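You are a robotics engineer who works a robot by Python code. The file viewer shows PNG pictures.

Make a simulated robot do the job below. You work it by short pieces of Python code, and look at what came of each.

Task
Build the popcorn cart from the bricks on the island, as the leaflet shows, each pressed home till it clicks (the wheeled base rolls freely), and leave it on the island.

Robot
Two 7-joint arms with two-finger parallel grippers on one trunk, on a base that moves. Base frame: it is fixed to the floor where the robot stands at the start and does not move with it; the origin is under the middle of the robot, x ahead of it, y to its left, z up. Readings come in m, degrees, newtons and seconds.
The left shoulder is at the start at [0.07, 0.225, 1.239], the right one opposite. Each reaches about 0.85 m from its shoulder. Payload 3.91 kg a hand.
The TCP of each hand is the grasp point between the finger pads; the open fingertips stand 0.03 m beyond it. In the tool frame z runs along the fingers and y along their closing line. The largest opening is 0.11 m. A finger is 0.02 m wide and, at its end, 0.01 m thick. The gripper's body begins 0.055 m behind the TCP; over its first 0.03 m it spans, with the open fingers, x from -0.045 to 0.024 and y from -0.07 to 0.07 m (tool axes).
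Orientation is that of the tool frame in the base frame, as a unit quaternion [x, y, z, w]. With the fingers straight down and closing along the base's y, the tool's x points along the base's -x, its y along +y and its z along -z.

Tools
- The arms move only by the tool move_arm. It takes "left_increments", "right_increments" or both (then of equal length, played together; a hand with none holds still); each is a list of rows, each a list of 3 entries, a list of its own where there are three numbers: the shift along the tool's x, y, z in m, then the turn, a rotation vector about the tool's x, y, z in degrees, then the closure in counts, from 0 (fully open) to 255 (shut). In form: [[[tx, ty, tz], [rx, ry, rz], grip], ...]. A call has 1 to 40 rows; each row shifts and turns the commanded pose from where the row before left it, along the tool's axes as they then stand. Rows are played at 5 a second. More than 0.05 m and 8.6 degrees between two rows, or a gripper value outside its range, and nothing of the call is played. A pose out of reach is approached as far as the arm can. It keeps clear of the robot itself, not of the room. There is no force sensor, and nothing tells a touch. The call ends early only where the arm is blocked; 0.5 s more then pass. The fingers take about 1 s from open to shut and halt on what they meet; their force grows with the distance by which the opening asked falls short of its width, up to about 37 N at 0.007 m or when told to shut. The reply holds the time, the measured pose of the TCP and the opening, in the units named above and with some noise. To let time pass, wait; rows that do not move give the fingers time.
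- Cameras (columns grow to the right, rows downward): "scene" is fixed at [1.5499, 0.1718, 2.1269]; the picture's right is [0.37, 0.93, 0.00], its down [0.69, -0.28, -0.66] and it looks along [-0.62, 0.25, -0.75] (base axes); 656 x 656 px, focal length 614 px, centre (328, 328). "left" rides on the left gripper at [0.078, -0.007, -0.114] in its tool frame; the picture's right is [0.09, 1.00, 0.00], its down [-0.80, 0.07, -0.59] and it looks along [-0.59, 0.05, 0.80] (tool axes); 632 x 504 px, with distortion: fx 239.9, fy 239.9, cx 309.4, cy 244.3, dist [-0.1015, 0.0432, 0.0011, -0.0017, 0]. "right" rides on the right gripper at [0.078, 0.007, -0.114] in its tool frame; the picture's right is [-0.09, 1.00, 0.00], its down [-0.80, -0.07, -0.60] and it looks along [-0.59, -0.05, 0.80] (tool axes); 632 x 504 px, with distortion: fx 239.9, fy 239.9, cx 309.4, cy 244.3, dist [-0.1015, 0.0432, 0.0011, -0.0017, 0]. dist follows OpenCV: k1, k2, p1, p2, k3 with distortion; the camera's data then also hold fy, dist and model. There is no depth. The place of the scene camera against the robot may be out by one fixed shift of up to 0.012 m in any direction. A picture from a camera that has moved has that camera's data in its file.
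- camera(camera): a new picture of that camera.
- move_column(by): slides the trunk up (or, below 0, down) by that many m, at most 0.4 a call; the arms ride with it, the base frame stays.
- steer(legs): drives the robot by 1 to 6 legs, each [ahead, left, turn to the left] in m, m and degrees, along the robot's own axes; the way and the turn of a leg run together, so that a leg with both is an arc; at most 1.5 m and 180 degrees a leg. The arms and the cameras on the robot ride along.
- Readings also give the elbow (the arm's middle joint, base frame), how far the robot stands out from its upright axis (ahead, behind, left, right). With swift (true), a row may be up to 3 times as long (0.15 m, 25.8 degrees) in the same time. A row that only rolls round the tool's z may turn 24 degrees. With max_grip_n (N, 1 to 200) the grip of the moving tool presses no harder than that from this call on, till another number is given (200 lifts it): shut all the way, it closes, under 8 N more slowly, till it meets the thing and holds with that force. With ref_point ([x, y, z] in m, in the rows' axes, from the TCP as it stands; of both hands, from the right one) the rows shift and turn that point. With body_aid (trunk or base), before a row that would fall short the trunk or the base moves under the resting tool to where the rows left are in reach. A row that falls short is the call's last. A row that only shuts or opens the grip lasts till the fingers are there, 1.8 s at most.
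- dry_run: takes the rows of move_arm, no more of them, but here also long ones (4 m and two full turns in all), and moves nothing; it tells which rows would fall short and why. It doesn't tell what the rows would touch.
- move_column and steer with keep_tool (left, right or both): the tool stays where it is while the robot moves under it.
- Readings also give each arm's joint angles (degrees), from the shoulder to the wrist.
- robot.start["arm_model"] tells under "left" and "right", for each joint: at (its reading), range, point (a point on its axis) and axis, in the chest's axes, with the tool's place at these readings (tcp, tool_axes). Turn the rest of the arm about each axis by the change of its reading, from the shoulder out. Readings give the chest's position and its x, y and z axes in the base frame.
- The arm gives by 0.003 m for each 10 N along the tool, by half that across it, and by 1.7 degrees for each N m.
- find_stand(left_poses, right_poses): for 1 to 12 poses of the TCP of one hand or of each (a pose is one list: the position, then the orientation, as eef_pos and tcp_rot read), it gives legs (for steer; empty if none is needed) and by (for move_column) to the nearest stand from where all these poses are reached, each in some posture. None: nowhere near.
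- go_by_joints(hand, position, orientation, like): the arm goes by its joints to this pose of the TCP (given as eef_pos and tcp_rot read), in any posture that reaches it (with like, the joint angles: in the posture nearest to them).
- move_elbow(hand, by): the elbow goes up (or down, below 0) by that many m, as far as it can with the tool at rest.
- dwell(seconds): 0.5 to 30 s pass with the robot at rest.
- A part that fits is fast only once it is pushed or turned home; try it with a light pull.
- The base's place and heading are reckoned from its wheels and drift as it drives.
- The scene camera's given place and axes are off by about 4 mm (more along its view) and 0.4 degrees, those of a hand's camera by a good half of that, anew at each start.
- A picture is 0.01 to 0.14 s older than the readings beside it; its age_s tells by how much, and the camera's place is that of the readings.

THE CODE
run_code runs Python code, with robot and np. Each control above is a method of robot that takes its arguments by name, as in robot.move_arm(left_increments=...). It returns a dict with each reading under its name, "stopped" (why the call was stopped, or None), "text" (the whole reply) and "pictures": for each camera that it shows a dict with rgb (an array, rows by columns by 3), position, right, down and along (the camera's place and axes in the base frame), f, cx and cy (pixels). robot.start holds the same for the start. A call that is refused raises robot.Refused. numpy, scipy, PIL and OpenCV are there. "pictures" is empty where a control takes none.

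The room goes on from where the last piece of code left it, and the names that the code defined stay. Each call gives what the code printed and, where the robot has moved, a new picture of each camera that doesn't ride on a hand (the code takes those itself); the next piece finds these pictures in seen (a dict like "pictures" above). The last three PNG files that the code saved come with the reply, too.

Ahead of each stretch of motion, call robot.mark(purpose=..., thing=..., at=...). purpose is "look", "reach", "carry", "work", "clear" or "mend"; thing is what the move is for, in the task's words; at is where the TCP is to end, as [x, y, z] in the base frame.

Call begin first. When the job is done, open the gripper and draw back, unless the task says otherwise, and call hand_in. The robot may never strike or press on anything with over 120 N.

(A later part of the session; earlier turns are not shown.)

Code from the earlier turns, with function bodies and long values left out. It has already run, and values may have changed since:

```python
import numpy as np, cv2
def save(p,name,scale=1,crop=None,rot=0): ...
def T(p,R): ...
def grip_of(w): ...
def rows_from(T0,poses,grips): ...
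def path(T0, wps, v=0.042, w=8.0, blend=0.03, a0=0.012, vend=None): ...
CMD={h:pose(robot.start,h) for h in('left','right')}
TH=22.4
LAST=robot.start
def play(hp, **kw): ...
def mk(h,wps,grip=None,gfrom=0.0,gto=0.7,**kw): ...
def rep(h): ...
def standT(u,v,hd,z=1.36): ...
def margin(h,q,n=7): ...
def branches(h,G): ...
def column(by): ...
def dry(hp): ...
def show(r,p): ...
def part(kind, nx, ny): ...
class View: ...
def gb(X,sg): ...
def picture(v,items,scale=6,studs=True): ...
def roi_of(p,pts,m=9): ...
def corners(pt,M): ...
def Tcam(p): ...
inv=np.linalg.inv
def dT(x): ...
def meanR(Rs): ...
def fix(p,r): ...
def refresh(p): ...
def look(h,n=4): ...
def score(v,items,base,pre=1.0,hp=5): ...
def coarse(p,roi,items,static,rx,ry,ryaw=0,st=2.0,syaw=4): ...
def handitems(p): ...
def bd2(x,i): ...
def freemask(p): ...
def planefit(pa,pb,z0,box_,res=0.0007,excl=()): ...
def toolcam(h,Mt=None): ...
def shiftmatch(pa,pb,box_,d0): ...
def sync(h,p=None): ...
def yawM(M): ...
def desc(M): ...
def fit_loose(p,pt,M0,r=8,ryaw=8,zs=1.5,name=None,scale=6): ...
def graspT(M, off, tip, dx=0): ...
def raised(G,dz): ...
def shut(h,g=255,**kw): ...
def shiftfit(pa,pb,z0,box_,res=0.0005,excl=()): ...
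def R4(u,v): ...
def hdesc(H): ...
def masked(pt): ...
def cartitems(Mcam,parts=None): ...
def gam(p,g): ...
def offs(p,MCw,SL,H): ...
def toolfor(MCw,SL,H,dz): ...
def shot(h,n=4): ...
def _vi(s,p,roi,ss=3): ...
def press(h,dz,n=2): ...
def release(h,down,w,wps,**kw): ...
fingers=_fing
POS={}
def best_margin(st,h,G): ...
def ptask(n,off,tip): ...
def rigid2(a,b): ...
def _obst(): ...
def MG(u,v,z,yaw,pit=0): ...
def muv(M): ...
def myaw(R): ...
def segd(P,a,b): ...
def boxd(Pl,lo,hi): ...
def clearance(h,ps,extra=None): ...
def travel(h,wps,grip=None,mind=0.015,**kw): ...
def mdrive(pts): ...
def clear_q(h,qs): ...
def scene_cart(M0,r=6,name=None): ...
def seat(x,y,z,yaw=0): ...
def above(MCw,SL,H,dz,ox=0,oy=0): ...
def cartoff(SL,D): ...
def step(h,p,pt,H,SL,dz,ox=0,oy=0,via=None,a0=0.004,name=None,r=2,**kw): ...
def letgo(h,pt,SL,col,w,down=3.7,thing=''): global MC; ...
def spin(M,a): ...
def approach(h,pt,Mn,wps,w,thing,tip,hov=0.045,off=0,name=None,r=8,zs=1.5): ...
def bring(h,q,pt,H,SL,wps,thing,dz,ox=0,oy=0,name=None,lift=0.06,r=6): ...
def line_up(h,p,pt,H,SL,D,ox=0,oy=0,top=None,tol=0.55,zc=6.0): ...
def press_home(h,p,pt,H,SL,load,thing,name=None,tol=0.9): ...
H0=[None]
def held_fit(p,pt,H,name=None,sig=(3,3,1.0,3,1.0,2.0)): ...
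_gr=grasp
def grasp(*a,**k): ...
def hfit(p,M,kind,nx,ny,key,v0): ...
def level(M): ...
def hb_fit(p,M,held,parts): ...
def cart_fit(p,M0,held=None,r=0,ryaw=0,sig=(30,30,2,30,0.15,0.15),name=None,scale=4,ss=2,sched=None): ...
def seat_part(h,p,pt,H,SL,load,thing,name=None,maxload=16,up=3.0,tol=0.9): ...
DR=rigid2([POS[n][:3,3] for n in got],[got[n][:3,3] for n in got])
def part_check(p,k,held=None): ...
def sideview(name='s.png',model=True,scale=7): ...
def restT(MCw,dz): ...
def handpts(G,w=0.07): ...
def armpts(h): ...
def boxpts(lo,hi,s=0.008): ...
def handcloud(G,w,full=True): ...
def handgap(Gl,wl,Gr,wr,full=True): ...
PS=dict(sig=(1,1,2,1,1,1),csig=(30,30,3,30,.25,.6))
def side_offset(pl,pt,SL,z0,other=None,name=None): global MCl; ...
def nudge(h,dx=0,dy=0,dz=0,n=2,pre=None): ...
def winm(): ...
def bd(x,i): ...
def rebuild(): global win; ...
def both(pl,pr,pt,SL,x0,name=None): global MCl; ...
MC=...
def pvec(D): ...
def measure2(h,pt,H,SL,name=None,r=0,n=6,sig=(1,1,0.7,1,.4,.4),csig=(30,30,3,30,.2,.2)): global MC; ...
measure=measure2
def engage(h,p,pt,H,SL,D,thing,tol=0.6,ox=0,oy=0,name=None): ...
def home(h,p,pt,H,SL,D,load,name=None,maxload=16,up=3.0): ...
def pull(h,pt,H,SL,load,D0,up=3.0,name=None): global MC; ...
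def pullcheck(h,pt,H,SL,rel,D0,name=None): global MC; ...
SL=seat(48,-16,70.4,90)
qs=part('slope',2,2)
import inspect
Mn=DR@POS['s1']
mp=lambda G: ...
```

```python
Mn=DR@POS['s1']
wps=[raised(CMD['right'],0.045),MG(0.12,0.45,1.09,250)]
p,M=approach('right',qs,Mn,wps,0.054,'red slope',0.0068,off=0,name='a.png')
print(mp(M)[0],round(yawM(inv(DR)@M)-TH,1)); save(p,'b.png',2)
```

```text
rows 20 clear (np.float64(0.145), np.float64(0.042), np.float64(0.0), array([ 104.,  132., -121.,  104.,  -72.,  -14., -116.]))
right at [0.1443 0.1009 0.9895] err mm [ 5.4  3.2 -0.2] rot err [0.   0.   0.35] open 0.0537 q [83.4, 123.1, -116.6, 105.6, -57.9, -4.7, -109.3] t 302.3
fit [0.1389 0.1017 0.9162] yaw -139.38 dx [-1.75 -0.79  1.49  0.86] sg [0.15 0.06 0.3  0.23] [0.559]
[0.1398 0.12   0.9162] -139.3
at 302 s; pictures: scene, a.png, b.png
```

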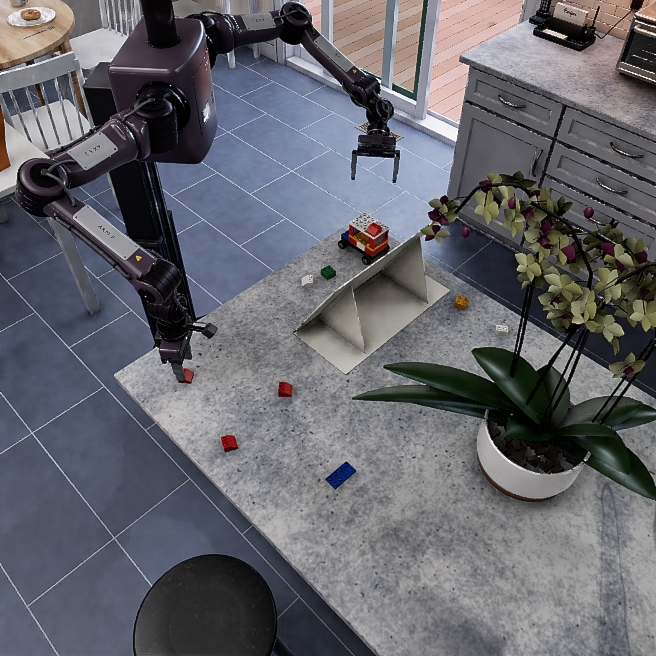

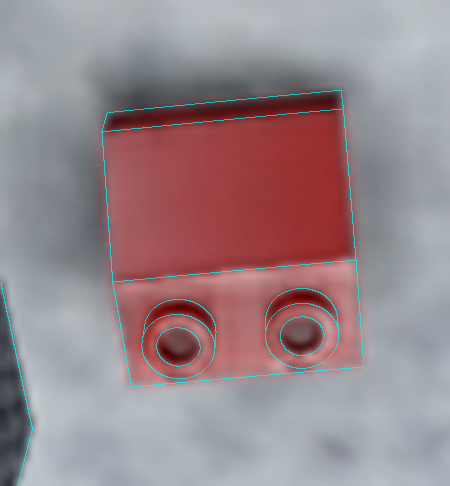

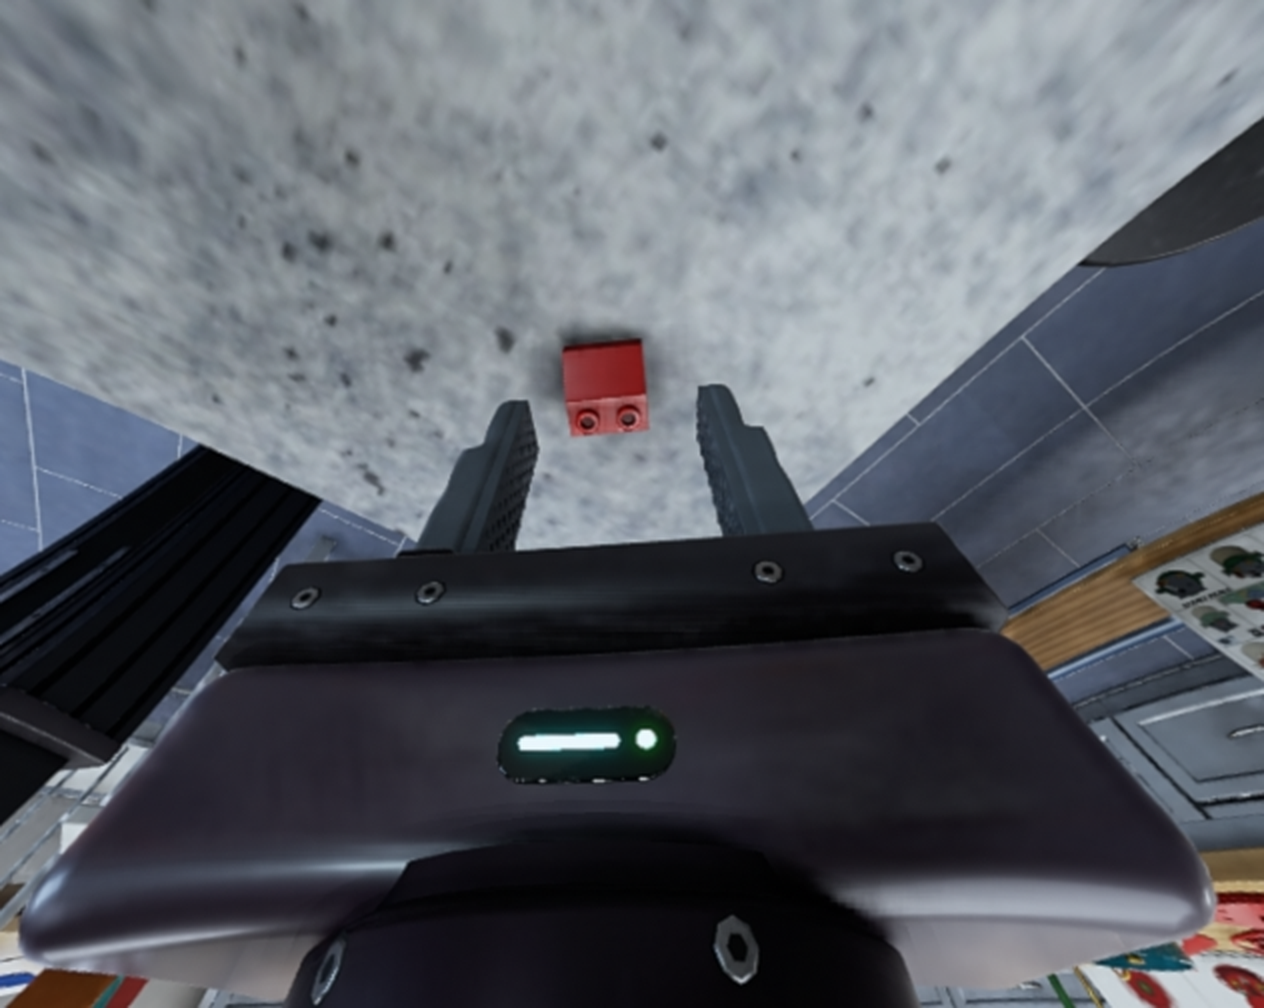

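```python
q,H=grasp('right',p,M,qs,0,0.0062,dx=-0.0015,name='a.png')
SL=seat(-16,-16,70.4,90)
G=above(MC,SL,H,12); print(mp(G), handgap(CMD['left'],0.1,G,0.03))
```

```text
right at [0.1373 0.101  0.9514] err mm [-0.5  0.1 -1. ] rot err [ 0.29  0.18 -0.09] open 0.0304 q [84.6, 120.1, -124.6, 102.6, -50.8, -5.0, -110.3] t 304.3
fit [0.1384 0.102  0.9148] yaw -139.09 dx [ 0.07  0.15 -1.36  0.29] sg [0.11 0.05 0.21 0.16] [0.506]
in hand [ 1.42  0.16 36.58] yaw/pitch/roll [ 0.32 -0.12  0.27]
(array([0.0964, 0.767 , 1.067 ]), np.float64(1.067), np.float64(90.1)) 0.062
at 304 s; pictures: scene, a.png
```

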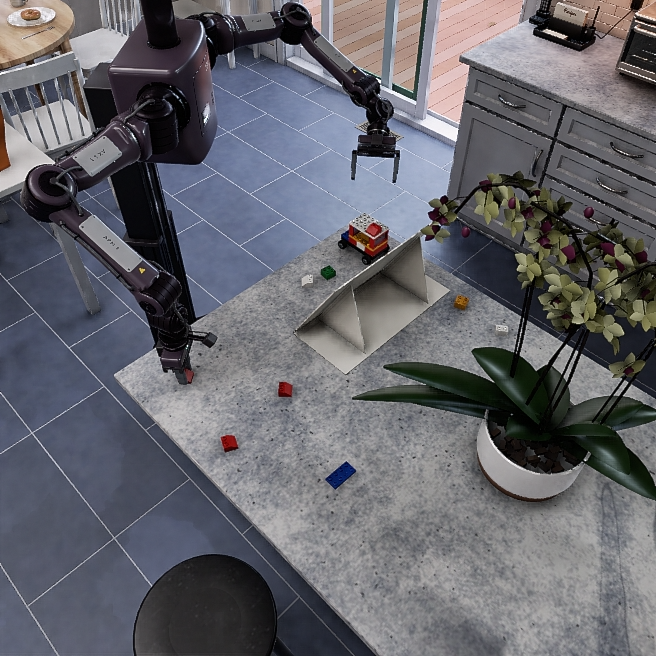

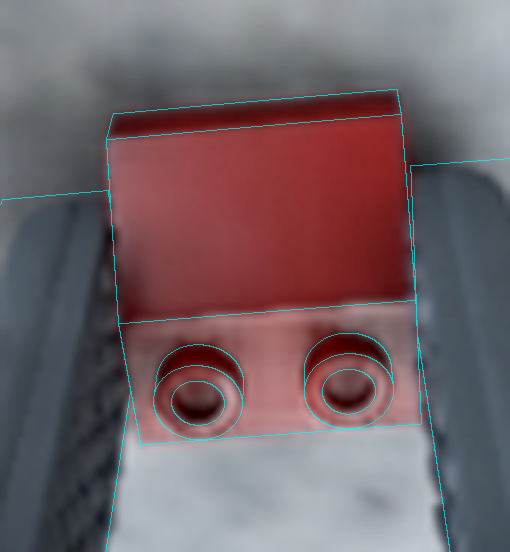

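```python
wps=[MG(0.12,0.36,1.085,170),MG(0.098,0.70,1.09,98)]
p,H,D=bring('right',q,qs,H,SL,wps,'red slope',12,name='a.png')
print(cartoff(SL,D))
```

```text
rows 22 clear (np.float64(0.191), np.float64(0.097), np.float64(0.0), array([  88.,   12., -100.,   70.,  -80.,    2.,   99.]))
right at [0.0947 0.7469 1.0653] err mm [-1.  -2.4 -1.7] rot err [ 0.05 -0.2   0.05] open 0.0304 q [95.8, 11.7, -111.8, 75.3, -71.8, 10.2, 104.8] t 309.9
held [ 0.97  0.08 37.16] yaw/pitch/roll [ 0.36 -0.69  0.27] [0.535]
cart [0.1127 0.7605 0.9482] yaw 0.26 dx [ 0.2 -2.3  0.2 -0.  -0.1 -0.3] [0.72]
joint [ 1.15  0.23 36.82] yaw/pitch/roll [ 0.06 -0.51  0.32] [0.604, 0.712]
part vs seat: mm [0.81 1.61 9.99] yaw/pitch/roll [-0.25 -0.03  0.29]
[-1.6082  0.8069  9.9905]
at 310 s; pictures: scene, a.png
```

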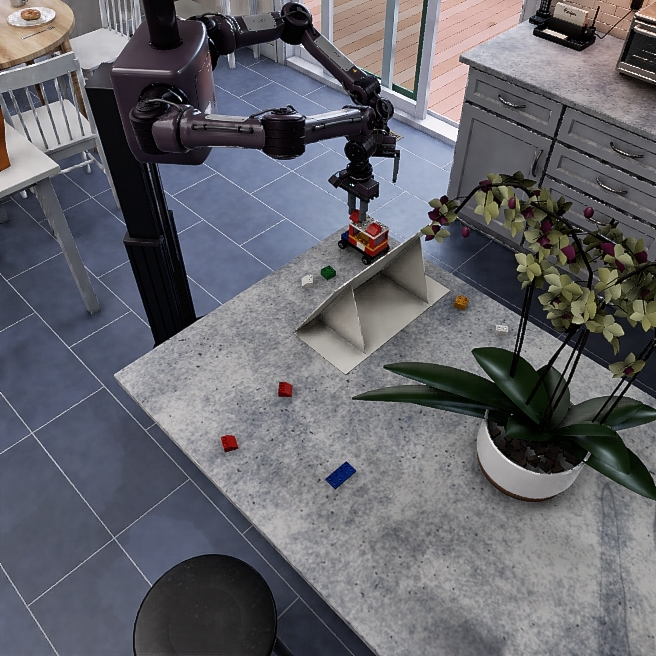

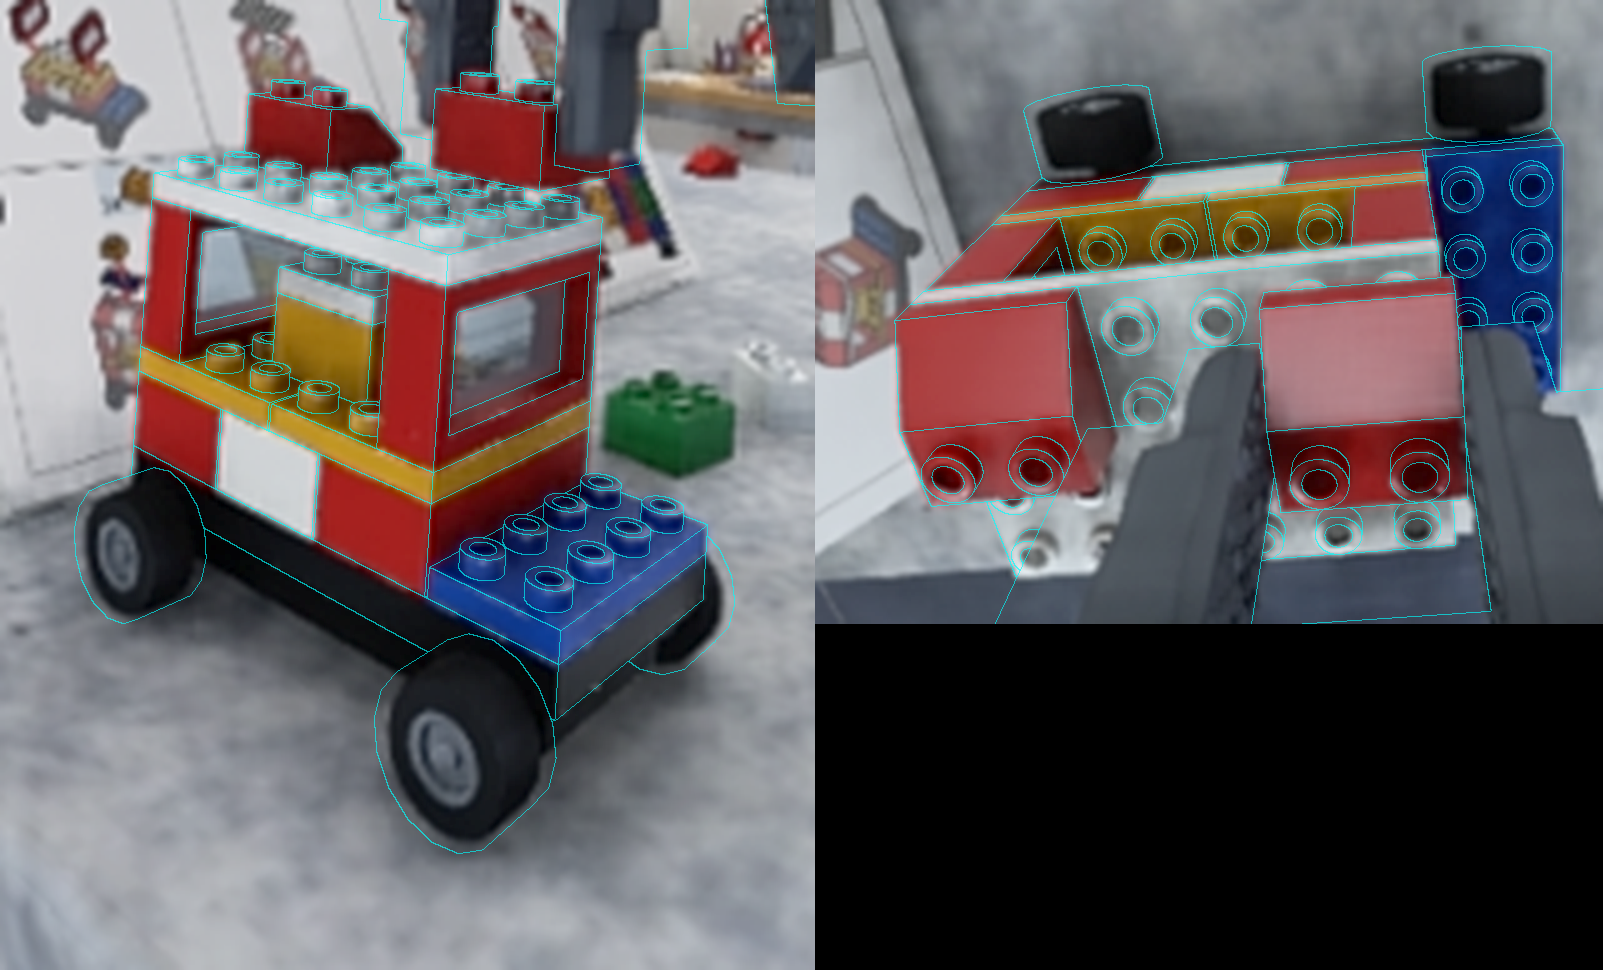

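```python
def centre(h,p,pt,H,SL,D,z=5.3,tol=0.45,name='a.png',kmax=3,ox=0,oy=0):
    for k in range(kmax):
        e=cartoff(SL,D)-[ox,oy,0]
        if np.abs(e[:2]).max()<tol and e[2]<z+1.2: return True,p,H,D
        g=1.0 if k==0 else 0.9
        nudge(h,-g*e[0],-g*e[1],min(0.0,z-e[2]) if e[2]>4.7 else z-e[2],n=2)
        p,H,D=measure(h,pt,H,SL,r=2,name=name,**PS); print('   ->',np.round(cartoff(SL,D),2))
    e=cartoff(SL,D)-[ox,oy,0]
    return np.abs(e[:2]).max()<tol,p,H,D
def touch(h,p,pt,H,SL,D,thing,z=1.2,name='a.png'):
    e=cartoff(SL,D); robot.mark(purpose='work',thing=thing,at=above(MC,SL,H,0)[:3,3].tolist())
    nudge(h,-0.7*e[0],-0.7*e[1],z-e[2],n=3)
    p,H,D=measure(h,pt,H,SL,r=2,name=name,**PS); print('   -> touch',np.round(cartoff(SL,D),2)); return p,H,D
ok,p,H,D=centre('right',p,qs,H,SL,D)
if ok: p,H,D=touch('right',p,qs,H,SL,D,'red slope')
```

```text
held [ 1.05  0.16 36.91] yaw/pitch/roll [ 0.22 -0.95  0.42] [0.547]
cart [0.1139 0.762  0.9469] yaw 0.24 dx [ 1.1  1.5 -1.2 -0.   0.1 -0.4] [0.725]
joint [ 0.99  0.32 36.93] yaw/pitch/roll [ 0.31 -0.91  0.64] [0.621, 0.724]
part vs seat: mm [0.18 0.37 6.74] yaw/pitch/roll [-0.   -0.37  0.64]
   -> [-0.37  0.18  6.74]
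held [ 1.58  0.17 36.51] yaw/pitch/roll [0.08 0.05 0.3 ] [0.534]
cart [0.1119 0.7609 0.9483] yaw 0.36 dx [-2.  -1.1  1.2  0.1  0.  -0.3] [0.717]
joint [ 1.19  0.09 36.9 ] yaw/pitch/roll [-0.15 -0.35 -0.05] [0.634, 0.729]
part vs seat: mm [-0.78 -0.67  5.03] yaw/pitch/roll [-0.47  0.21 -0.1 ]
   -> [ 0.67 -0.78  5.03]
held [ 1.02  0.1  36.99] yaw/pitch/roll [ 0.04 -0.88  0.23] [0.54]
cart [0.1144 0.7612 0.947 ] yaw 0.34 dx [ 2.5  0.2 -1.2  0.  -0.  -0.3] [0.71]
joint [ 0.96  0.26 37.19] yaw/pitch/roll [ 0.02 -0.4   0.33] [0.639, 0.711]
part vs seat: mm [0.79 0.06 4.32] yaw/pitch/roll [-0.32  0.07  0.3 ]
   -> [-0.06  0.79  4.32]
at 312 s; pictures: scene, a.png
```

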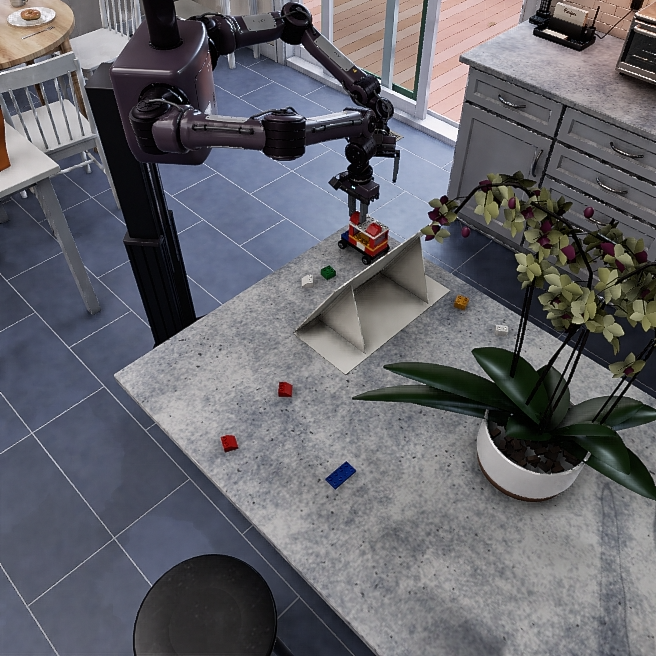

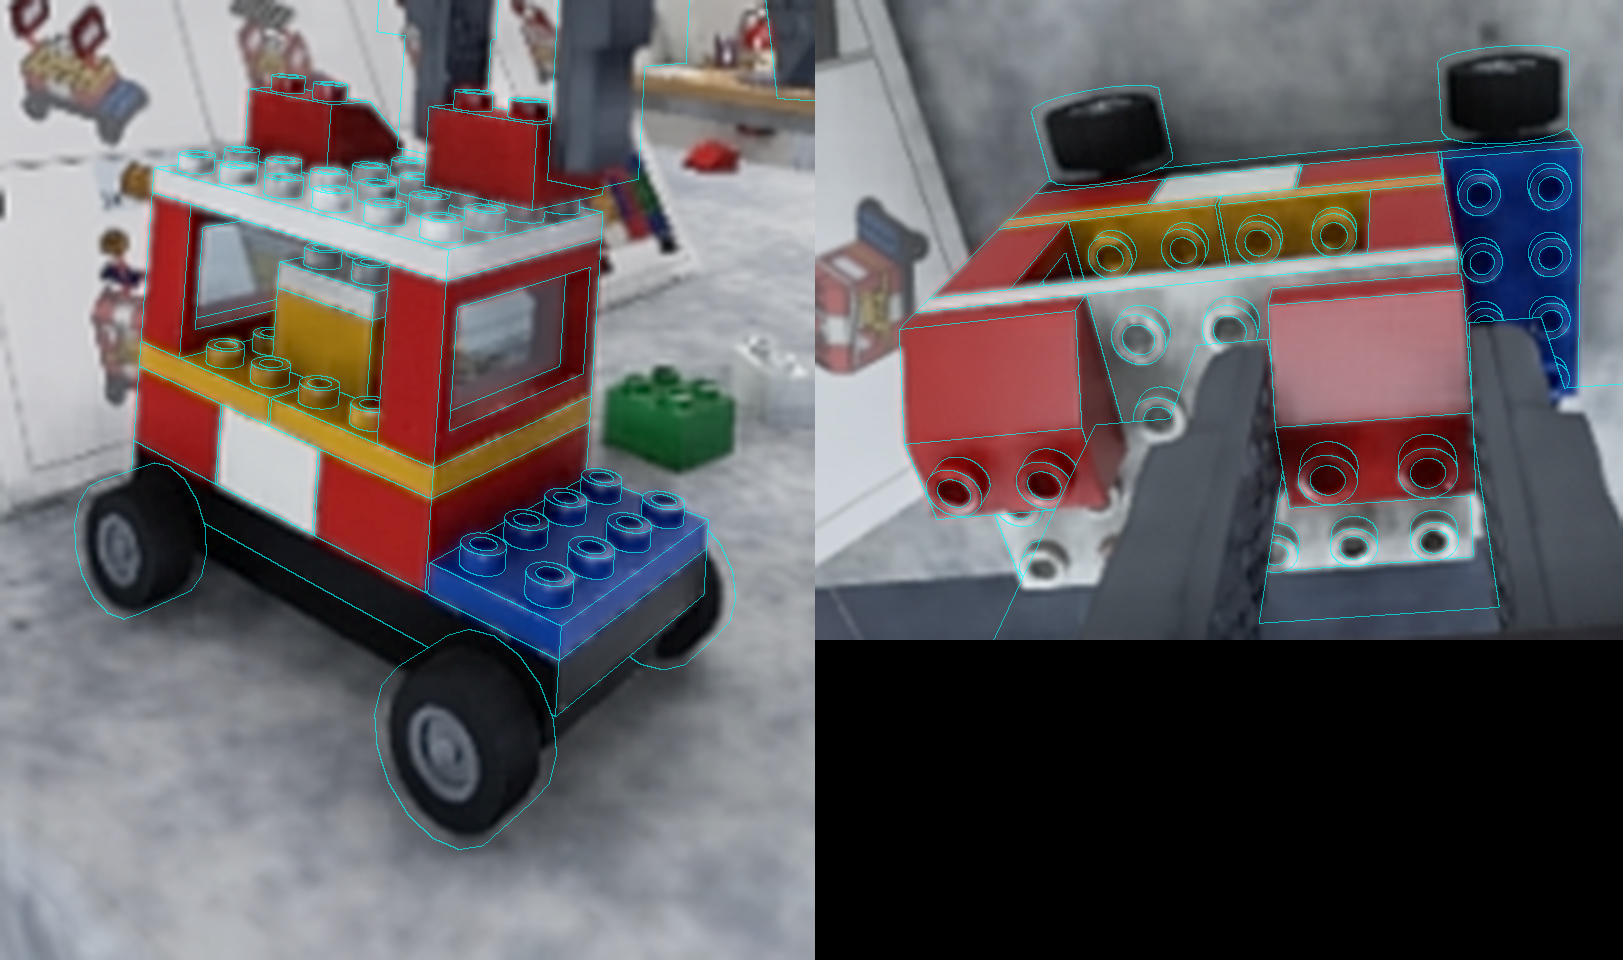

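```python
EST=[]
def note_est(h,SL,D,reset=False):
    if reset: EST.clear()
    EST.append(cartoff(SL,D)-(MC[:3,:3].T@(CMD[h][:3,3]-REF[0]))*1e3)
def est(h):
    w=np.array([0.5]+[1.0]*(len(EST)-1)); return (w[:,None]*np.array(EST)).sum(0)/w.sum()+(MC[:3,:3].T@(CMD[h][:3,3]-REF[0]))*1e3
REF=[CMD['right'][:3,3].copy()]
def start_est(h,SL,D): REF[0]=CMD[h][:3,3].copy(); note_est(h,SL,D,True)
def lower(h,pt,H,SL,z,ox=0,oy=0,name='a.png',n=2):
    e=est(h); nudge(h,ox-e[0],oy-e[1],z-e[2],n=n)
    p,H,D=measure(h,pt,H,SL,r=2,name=name,**PS); e=cartoff(SL,D); print('   ->',np.round(e,2),'aimed',ox,oy,z)
    if z>4.5: note_est(h,SL,D)
    return p,H,D
robot.mark(purpose='work',thing='red slope',at=above(MC,SL,H,0)[:3,3].tolist())
nudge('right',0.22,-0.49,-3.6,n=3)
p,H,D=measure('right',qs,H,SL,r=2,name='a.png',**PS); print(cartoff(SL,D))
```

```text
held [ 1.38  0.23 36.72] yaw/pitch/roll [ 0.28 -0.24  0.59] [0.514]
cart [0.1131 0.7616 0.9472] yaw 0.14 dx [-1.4  0.3  0.3 -0.2  0.  -0.3] [0.706]
joint [ 0.98  0.06 37.26] yaw/pitch/roll [-0.07 -0.45 -0.17] [0.645, 0.711]
part vs seat: mm [ 0.41 -0.28  2.71] yaw/pitch/roll [-0.23  0.04 -0.26]
[0.278  0.4071 2.7133]
at 313 s; pictures: scene, a.png
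```

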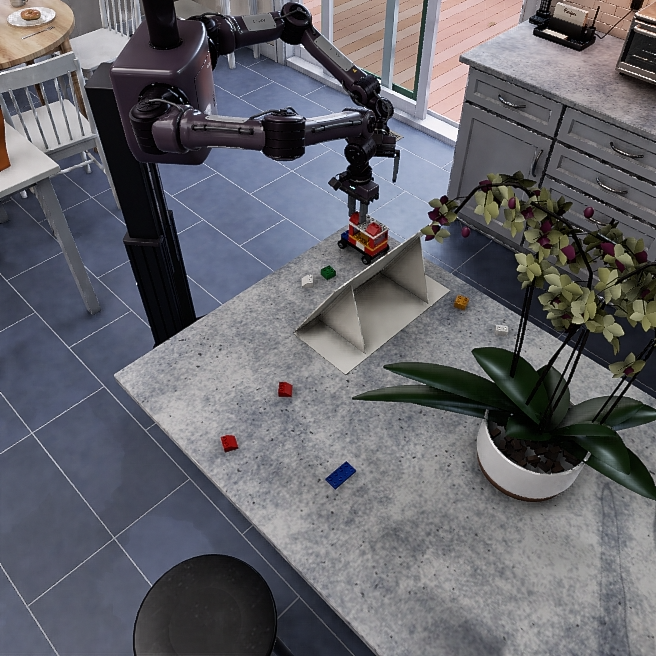

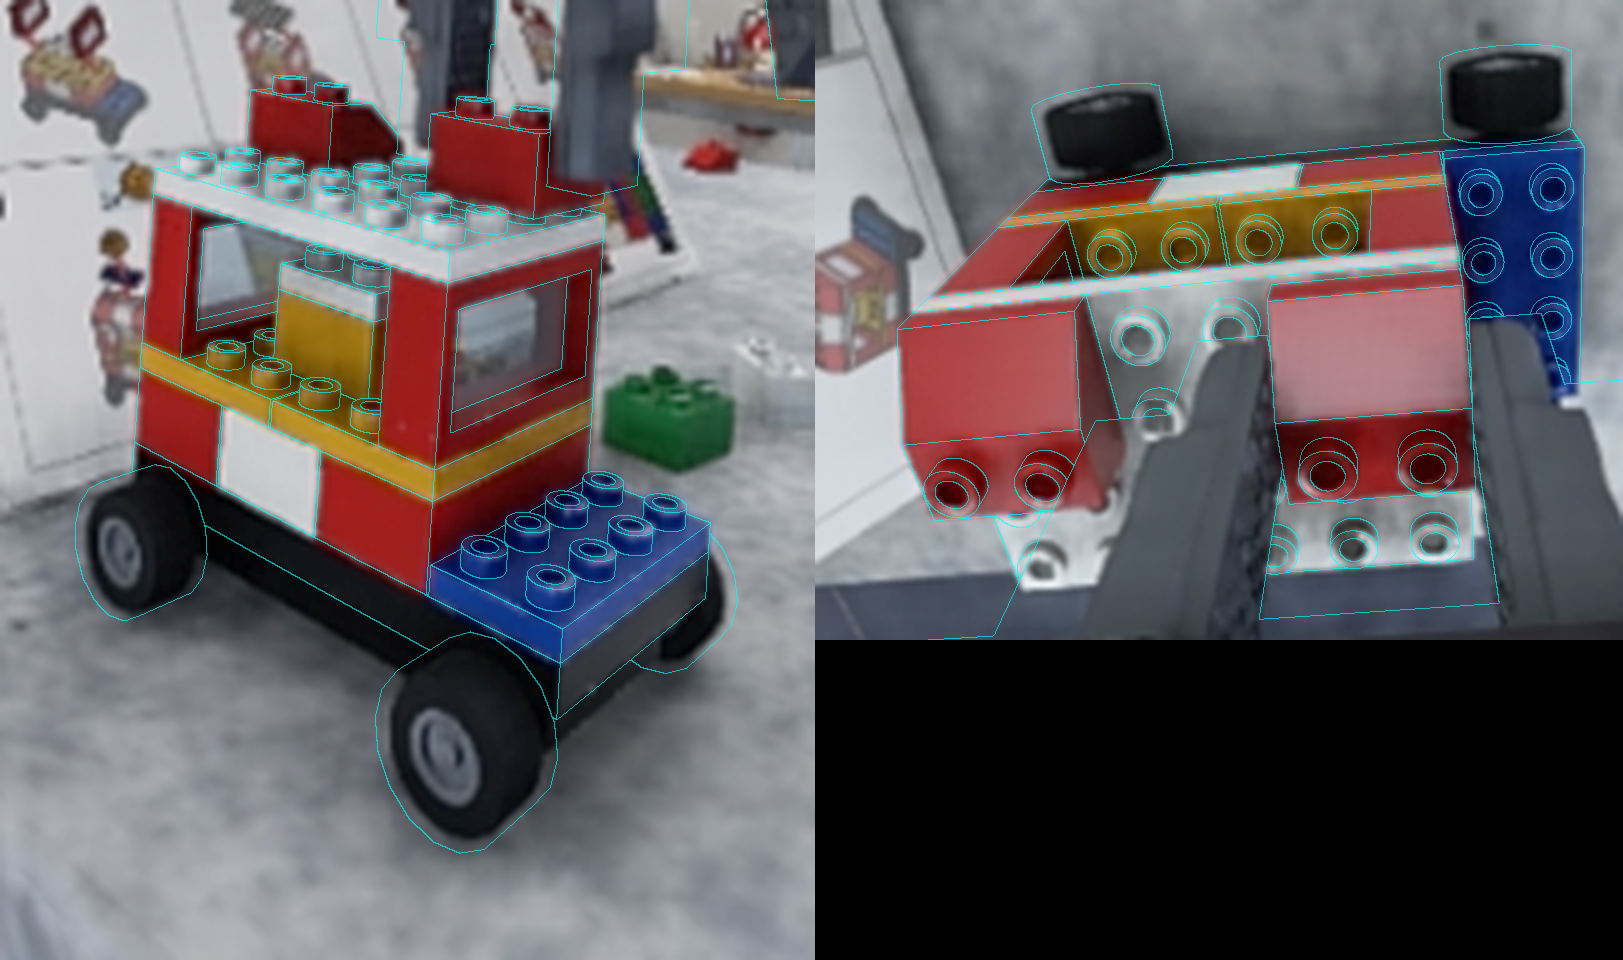

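```python
ok,p,H,D,load=home('right',p,qs,H,SL,D,7,name='a.png',maxload=11)
print(ok,load,cartoff(SL,D))
if ok: p=letgo('right',qs,SL,'red',0.042,down=3.2,thing='red slope'); save(p,'b.png',2)
```

```text
right at [0.0972 0.7483 1.0555] err mm [-1.1 -0.2  6.2] rot err [ 0.21 -0.17 -0.11] open 0.0304 q [94.5, 11.4, -112.3, 73.9, -70.8, 9.6, 103.9] t 313.9
held [ 0.8   0.06 37.11] yaw/pitch/roll [ 0.2  -1.44 -0.07] [0.569]
cart [0.1133 0.7628 0.9484] yaw 0.10 dx [ 0.2  1.2  1.2 -0.   0.1 -0.3] [0.725]
joint [ 0.85  0.08 37.47] yaw/pitch/roll [-0.12 -0.56 -0.18] [0.648, 0.735]
part vs seat: mm [ 0.53 -0.18 -0.67] yaw/pitch/roll [-0.36 -0.22 -0.37]
load 7 DROP 3.39
right at [0.0975 0.7462 1.0574] err mm [-0.  -2.  -1.9] rot err [-0.27 -0.26 -0.05] open 0.0304 q [95.2, 11.4, -113.0, 74.7, -70.5, 10.2, 104.6] t 315.1
held [ 0.8   0.02 37.12] yaw/pitch/roll [ 0.11 -1.44 -0.2 ] [0.569]
cart [0.1135 0.7603 0.9502] yaw 0.19 dx [ 0.1  0.   0.   0.  -0.2 -0.2] [0.731]
joint [ 0.87  0.14 37.44] yaw/pitch/roll [-0.05 -0.56 -0.07] [0.653, 0.74]
part vs seat: mm [ 0.53 -0.12 -0.7 ] yaw/pitch/roll [-0.27 -0.17 -0.15]
HOLDS
True 7 [ 0.1162  0.5304 -0.6968]
cart [0.1127 0.762  0.9475] yaw 0.13 dx [-0.8  1.8  0.8 -0.  -0.  -0.1] [0.723]
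at 316 s; pictures: scene, a.png, b.png
```

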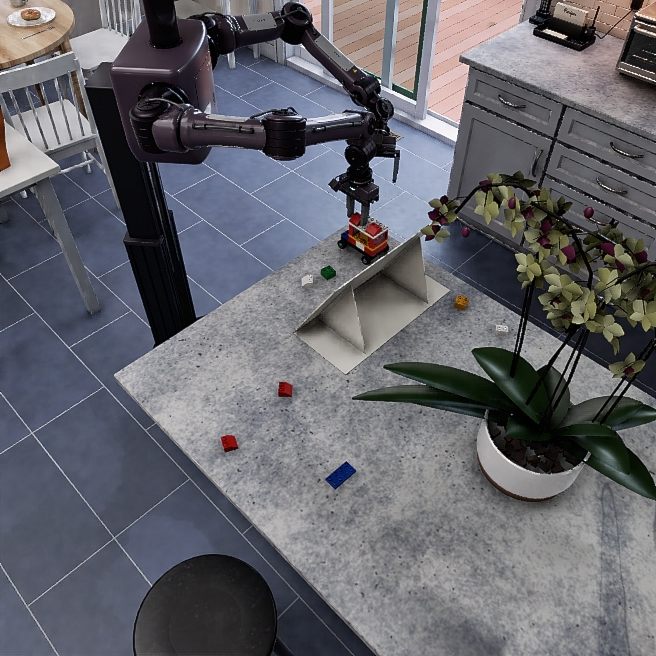

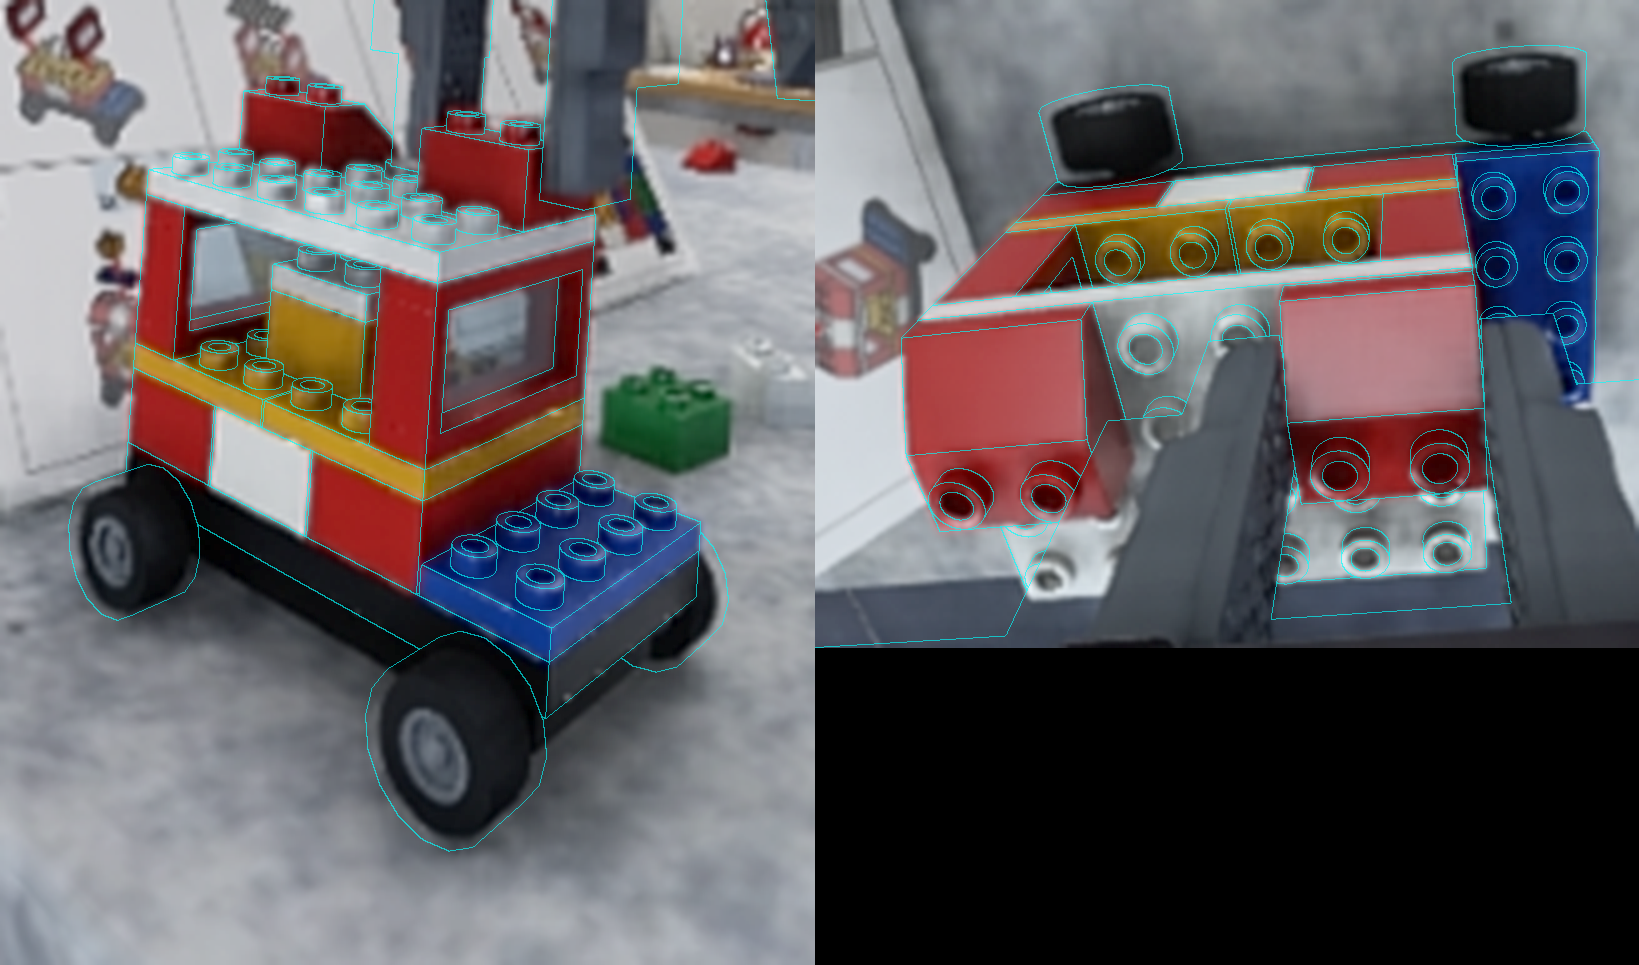

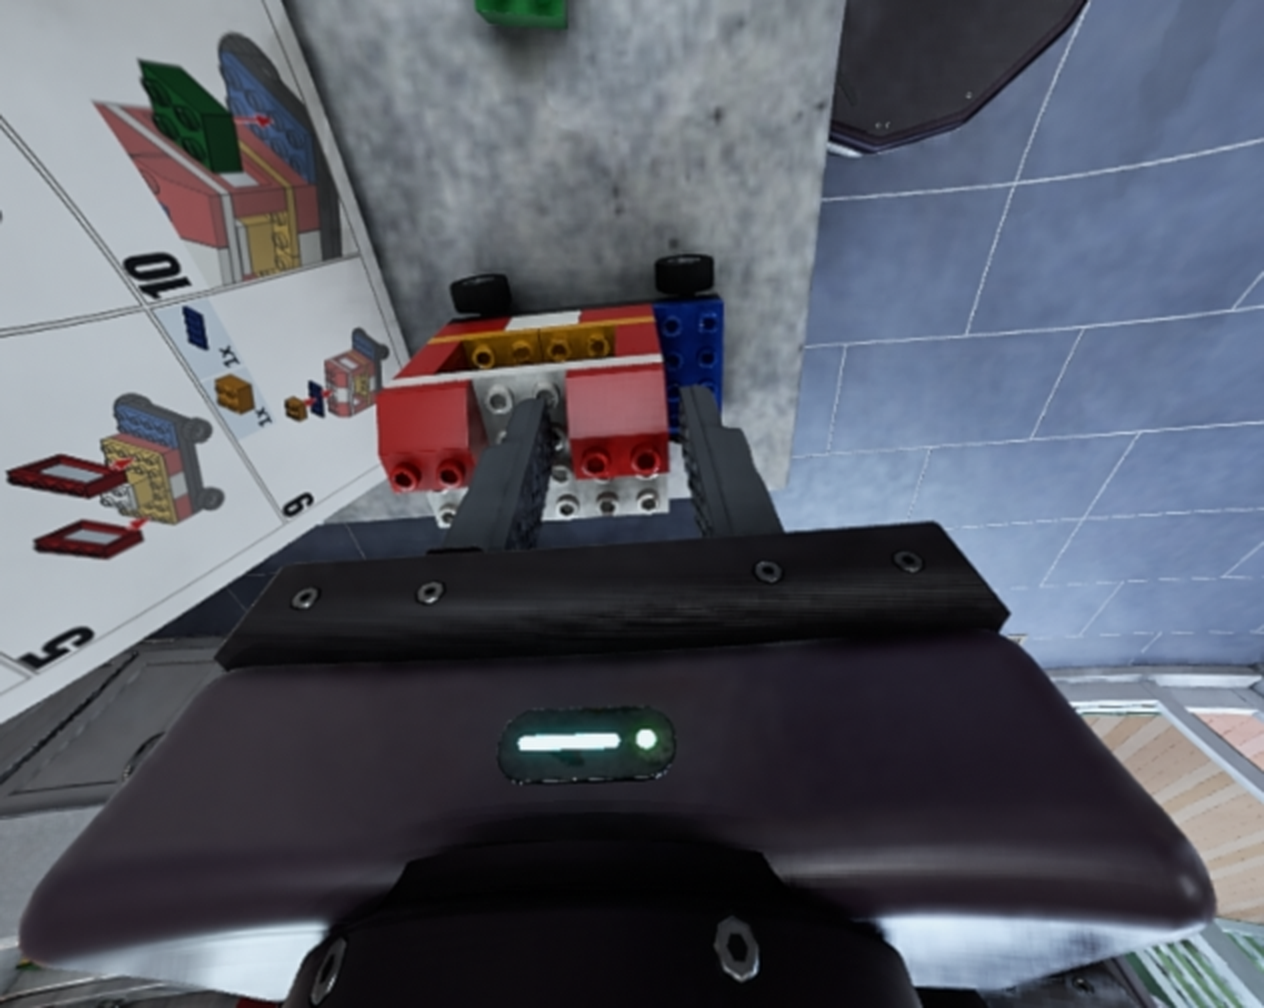

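```python
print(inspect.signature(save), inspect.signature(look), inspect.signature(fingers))
ps=look('left',10)
X=np.array([ (p['tool']@np.array([0,s*0.025,0.02,1]))[:3] for s in(-1,1)])
r=roi_of(ps,X,22); print(r)
save(ps,'a.png',12,tuple(r),180)
pr=look('right',10); save(pr,'b.png',7,(230,170,400,280))
print(fingers(0.03))
```

```text
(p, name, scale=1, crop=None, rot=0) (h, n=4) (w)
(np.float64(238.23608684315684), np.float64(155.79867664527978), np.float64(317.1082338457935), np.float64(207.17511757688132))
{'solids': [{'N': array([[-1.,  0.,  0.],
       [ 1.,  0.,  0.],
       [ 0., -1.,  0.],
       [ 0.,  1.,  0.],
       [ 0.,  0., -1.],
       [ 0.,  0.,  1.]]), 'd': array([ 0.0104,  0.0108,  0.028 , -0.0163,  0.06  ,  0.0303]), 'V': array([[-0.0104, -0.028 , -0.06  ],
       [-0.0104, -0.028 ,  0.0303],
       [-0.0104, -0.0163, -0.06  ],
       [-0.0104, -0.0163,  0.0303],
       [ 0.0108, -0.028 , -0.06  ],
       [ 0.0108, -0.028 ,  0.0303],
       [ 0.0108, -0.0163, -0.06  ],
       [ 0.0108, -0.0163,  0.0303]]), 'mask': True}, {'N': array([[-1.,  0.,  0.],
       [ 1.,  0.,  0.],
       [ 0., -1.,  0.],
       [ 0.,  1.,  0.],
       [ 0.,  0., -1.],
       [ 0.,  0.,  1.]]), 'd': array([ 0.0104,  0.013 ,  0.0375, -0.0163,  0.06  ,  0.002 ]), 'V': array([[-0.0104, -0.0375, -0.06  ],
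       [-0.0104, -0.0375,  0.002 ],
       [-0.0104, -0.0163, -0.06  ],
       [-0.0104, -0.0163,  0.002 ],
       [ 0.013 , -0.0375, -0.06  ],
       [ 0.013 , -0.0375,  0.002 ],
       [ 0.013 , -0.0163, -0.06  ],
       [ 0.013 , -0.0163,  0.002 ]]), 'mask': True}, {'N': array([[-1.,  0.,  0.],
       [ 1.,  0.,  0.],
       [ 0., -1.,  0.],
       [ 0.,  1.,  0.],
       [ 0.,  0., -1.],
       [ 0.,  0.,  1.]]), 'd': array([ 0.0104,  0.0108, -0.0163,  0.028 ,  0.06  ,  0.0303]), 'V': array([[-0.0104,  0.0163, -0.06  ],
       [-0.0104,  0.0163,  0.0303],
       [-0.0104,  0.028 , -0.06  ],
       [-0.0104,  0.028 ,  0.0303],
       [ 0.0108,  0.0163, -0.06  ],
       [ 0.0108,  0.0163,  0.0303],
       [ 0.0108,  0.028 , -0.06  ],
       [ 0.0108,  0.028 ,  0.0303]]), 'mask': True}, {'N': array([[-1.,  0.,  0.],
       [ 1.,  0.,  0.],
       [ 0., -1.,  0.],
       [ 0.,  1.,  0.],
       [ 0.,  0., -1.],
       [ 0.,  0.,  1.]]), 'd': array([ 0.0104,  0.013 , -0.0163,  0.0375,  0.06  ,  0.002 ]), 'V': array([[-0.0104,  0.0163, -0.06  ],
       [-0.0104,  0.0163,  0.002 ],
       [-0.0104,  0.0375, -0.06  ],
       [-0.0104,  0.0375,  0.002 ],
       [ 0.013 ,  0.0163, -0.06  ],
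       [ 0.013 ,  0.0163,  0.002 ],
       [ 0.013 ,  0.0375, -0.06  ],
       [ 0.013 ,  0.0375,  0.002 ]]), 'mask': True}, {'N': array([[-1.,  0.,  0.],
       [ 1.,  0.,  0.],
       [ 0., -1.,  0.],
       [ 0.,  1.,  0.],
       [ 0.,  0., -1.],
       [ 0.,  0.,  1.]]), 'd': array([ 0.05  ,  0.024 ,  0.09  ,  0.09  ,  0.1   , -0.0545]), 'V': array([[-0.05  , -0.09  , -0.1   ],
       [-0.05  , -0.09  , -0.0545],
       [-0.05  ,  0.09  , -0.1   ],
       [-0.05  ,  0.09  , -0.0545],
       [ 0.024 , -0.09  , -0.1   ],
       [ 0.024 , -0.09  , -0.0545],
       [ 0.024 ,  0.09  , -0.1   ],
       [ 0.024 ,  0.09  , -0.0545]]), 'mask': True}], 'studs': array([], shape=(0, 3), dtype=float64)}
at 316 s; pictures: a.png, b.png
```

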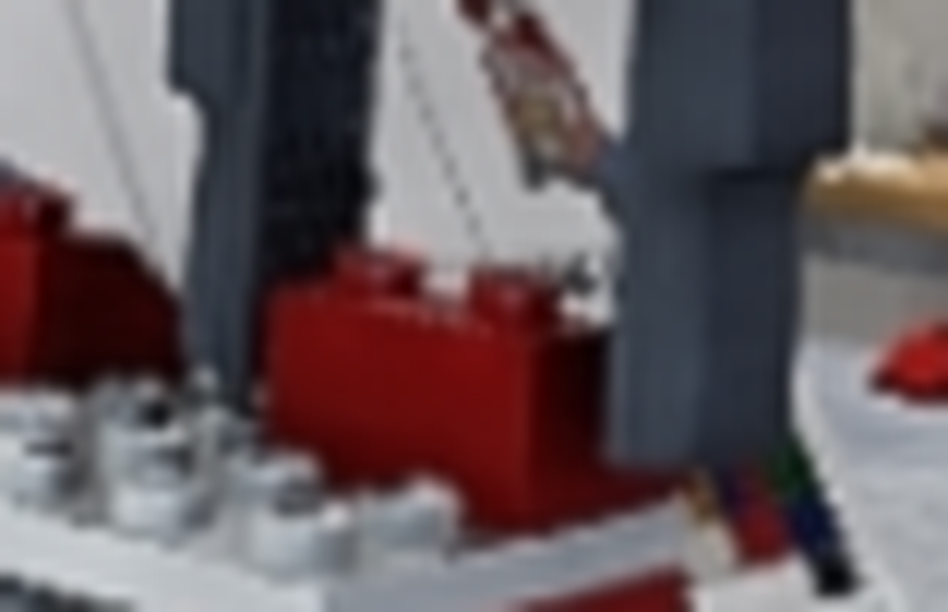

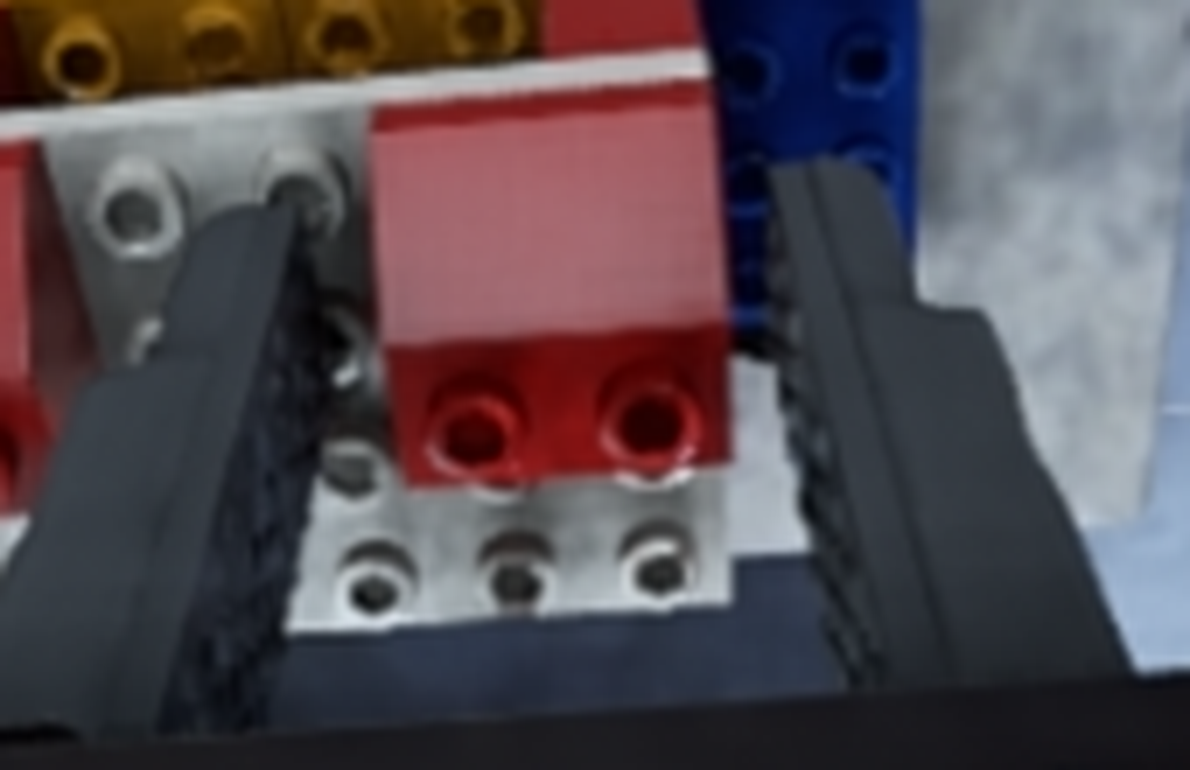

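```python
SH=T([0.008,0,0],np.eye(3))
def studG(M,off,tip): return graspT(M@SH,off,tip)
Mn=DR@POS['wsA']; G=studG(Mn,90,0.033); print(mp(G))
robot.mark(purpose='reach',thing='white slope',at=studG(Mn,90,0.0192)[:3,3].tolist())
wps=[raised(CMD['right'],0.04),MG(0.102,0.66,1.09,112),raised(G,0.03),G]
ps_,gs_=mk('right',wps,grip=grip_of(0.0128),gfrom=0.3,gto=0.8,blend=0.03); print(len(ps_),clearance('right',ps_)); hp={'right':(ps_,gs_)}; t=dry(hp); assert 'every row' in t,t
play(hp); rep('right')
p=look('right',8); M=fit_loose(p,qs,Mn,r=8,ryaw=0,zs=0.7,name='a.png'); print(mp(M)[0],round(yawM(inv(DR)@M)-TH,1),hdesc(inv(p['tool'])@M)); save(p,'b.png',6,(220,130,400,280))
```

```text
(array([0.1106, 0.5636, 0.9777]), np.float64(0.9777), np.float64(138.0))
11 (np.float64(0.143), np.float64(0.051), np.float64(0.0), array([  95.,   43., -128.,  107.,  -55.,   -6.,   53.]))
right at [0.1105 0.5468 0.9766] err mm [-0.5  1.4 -1.1] rot err [ 0.02  0.11 -0.25] open 0.0132 q [92.5, 45.0, -123.7, 107.2, -58.7, -7.4, 52.6] t 319.7
fit [0.1051 0.5418 0.9156] yaw 47.50 dx [ 1.79  1.61  0.89 -0.43] sg [0.06 0.14 0.3  0.2 ] [0.652]
[0.1052 0.5601 0.9156] 47.6 [-0.52  7.26 61.02] yaw/pitch/roll [-90.09  -0.1   -0.08]
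at 320 s; pictures: scene, a.png, b.png
```

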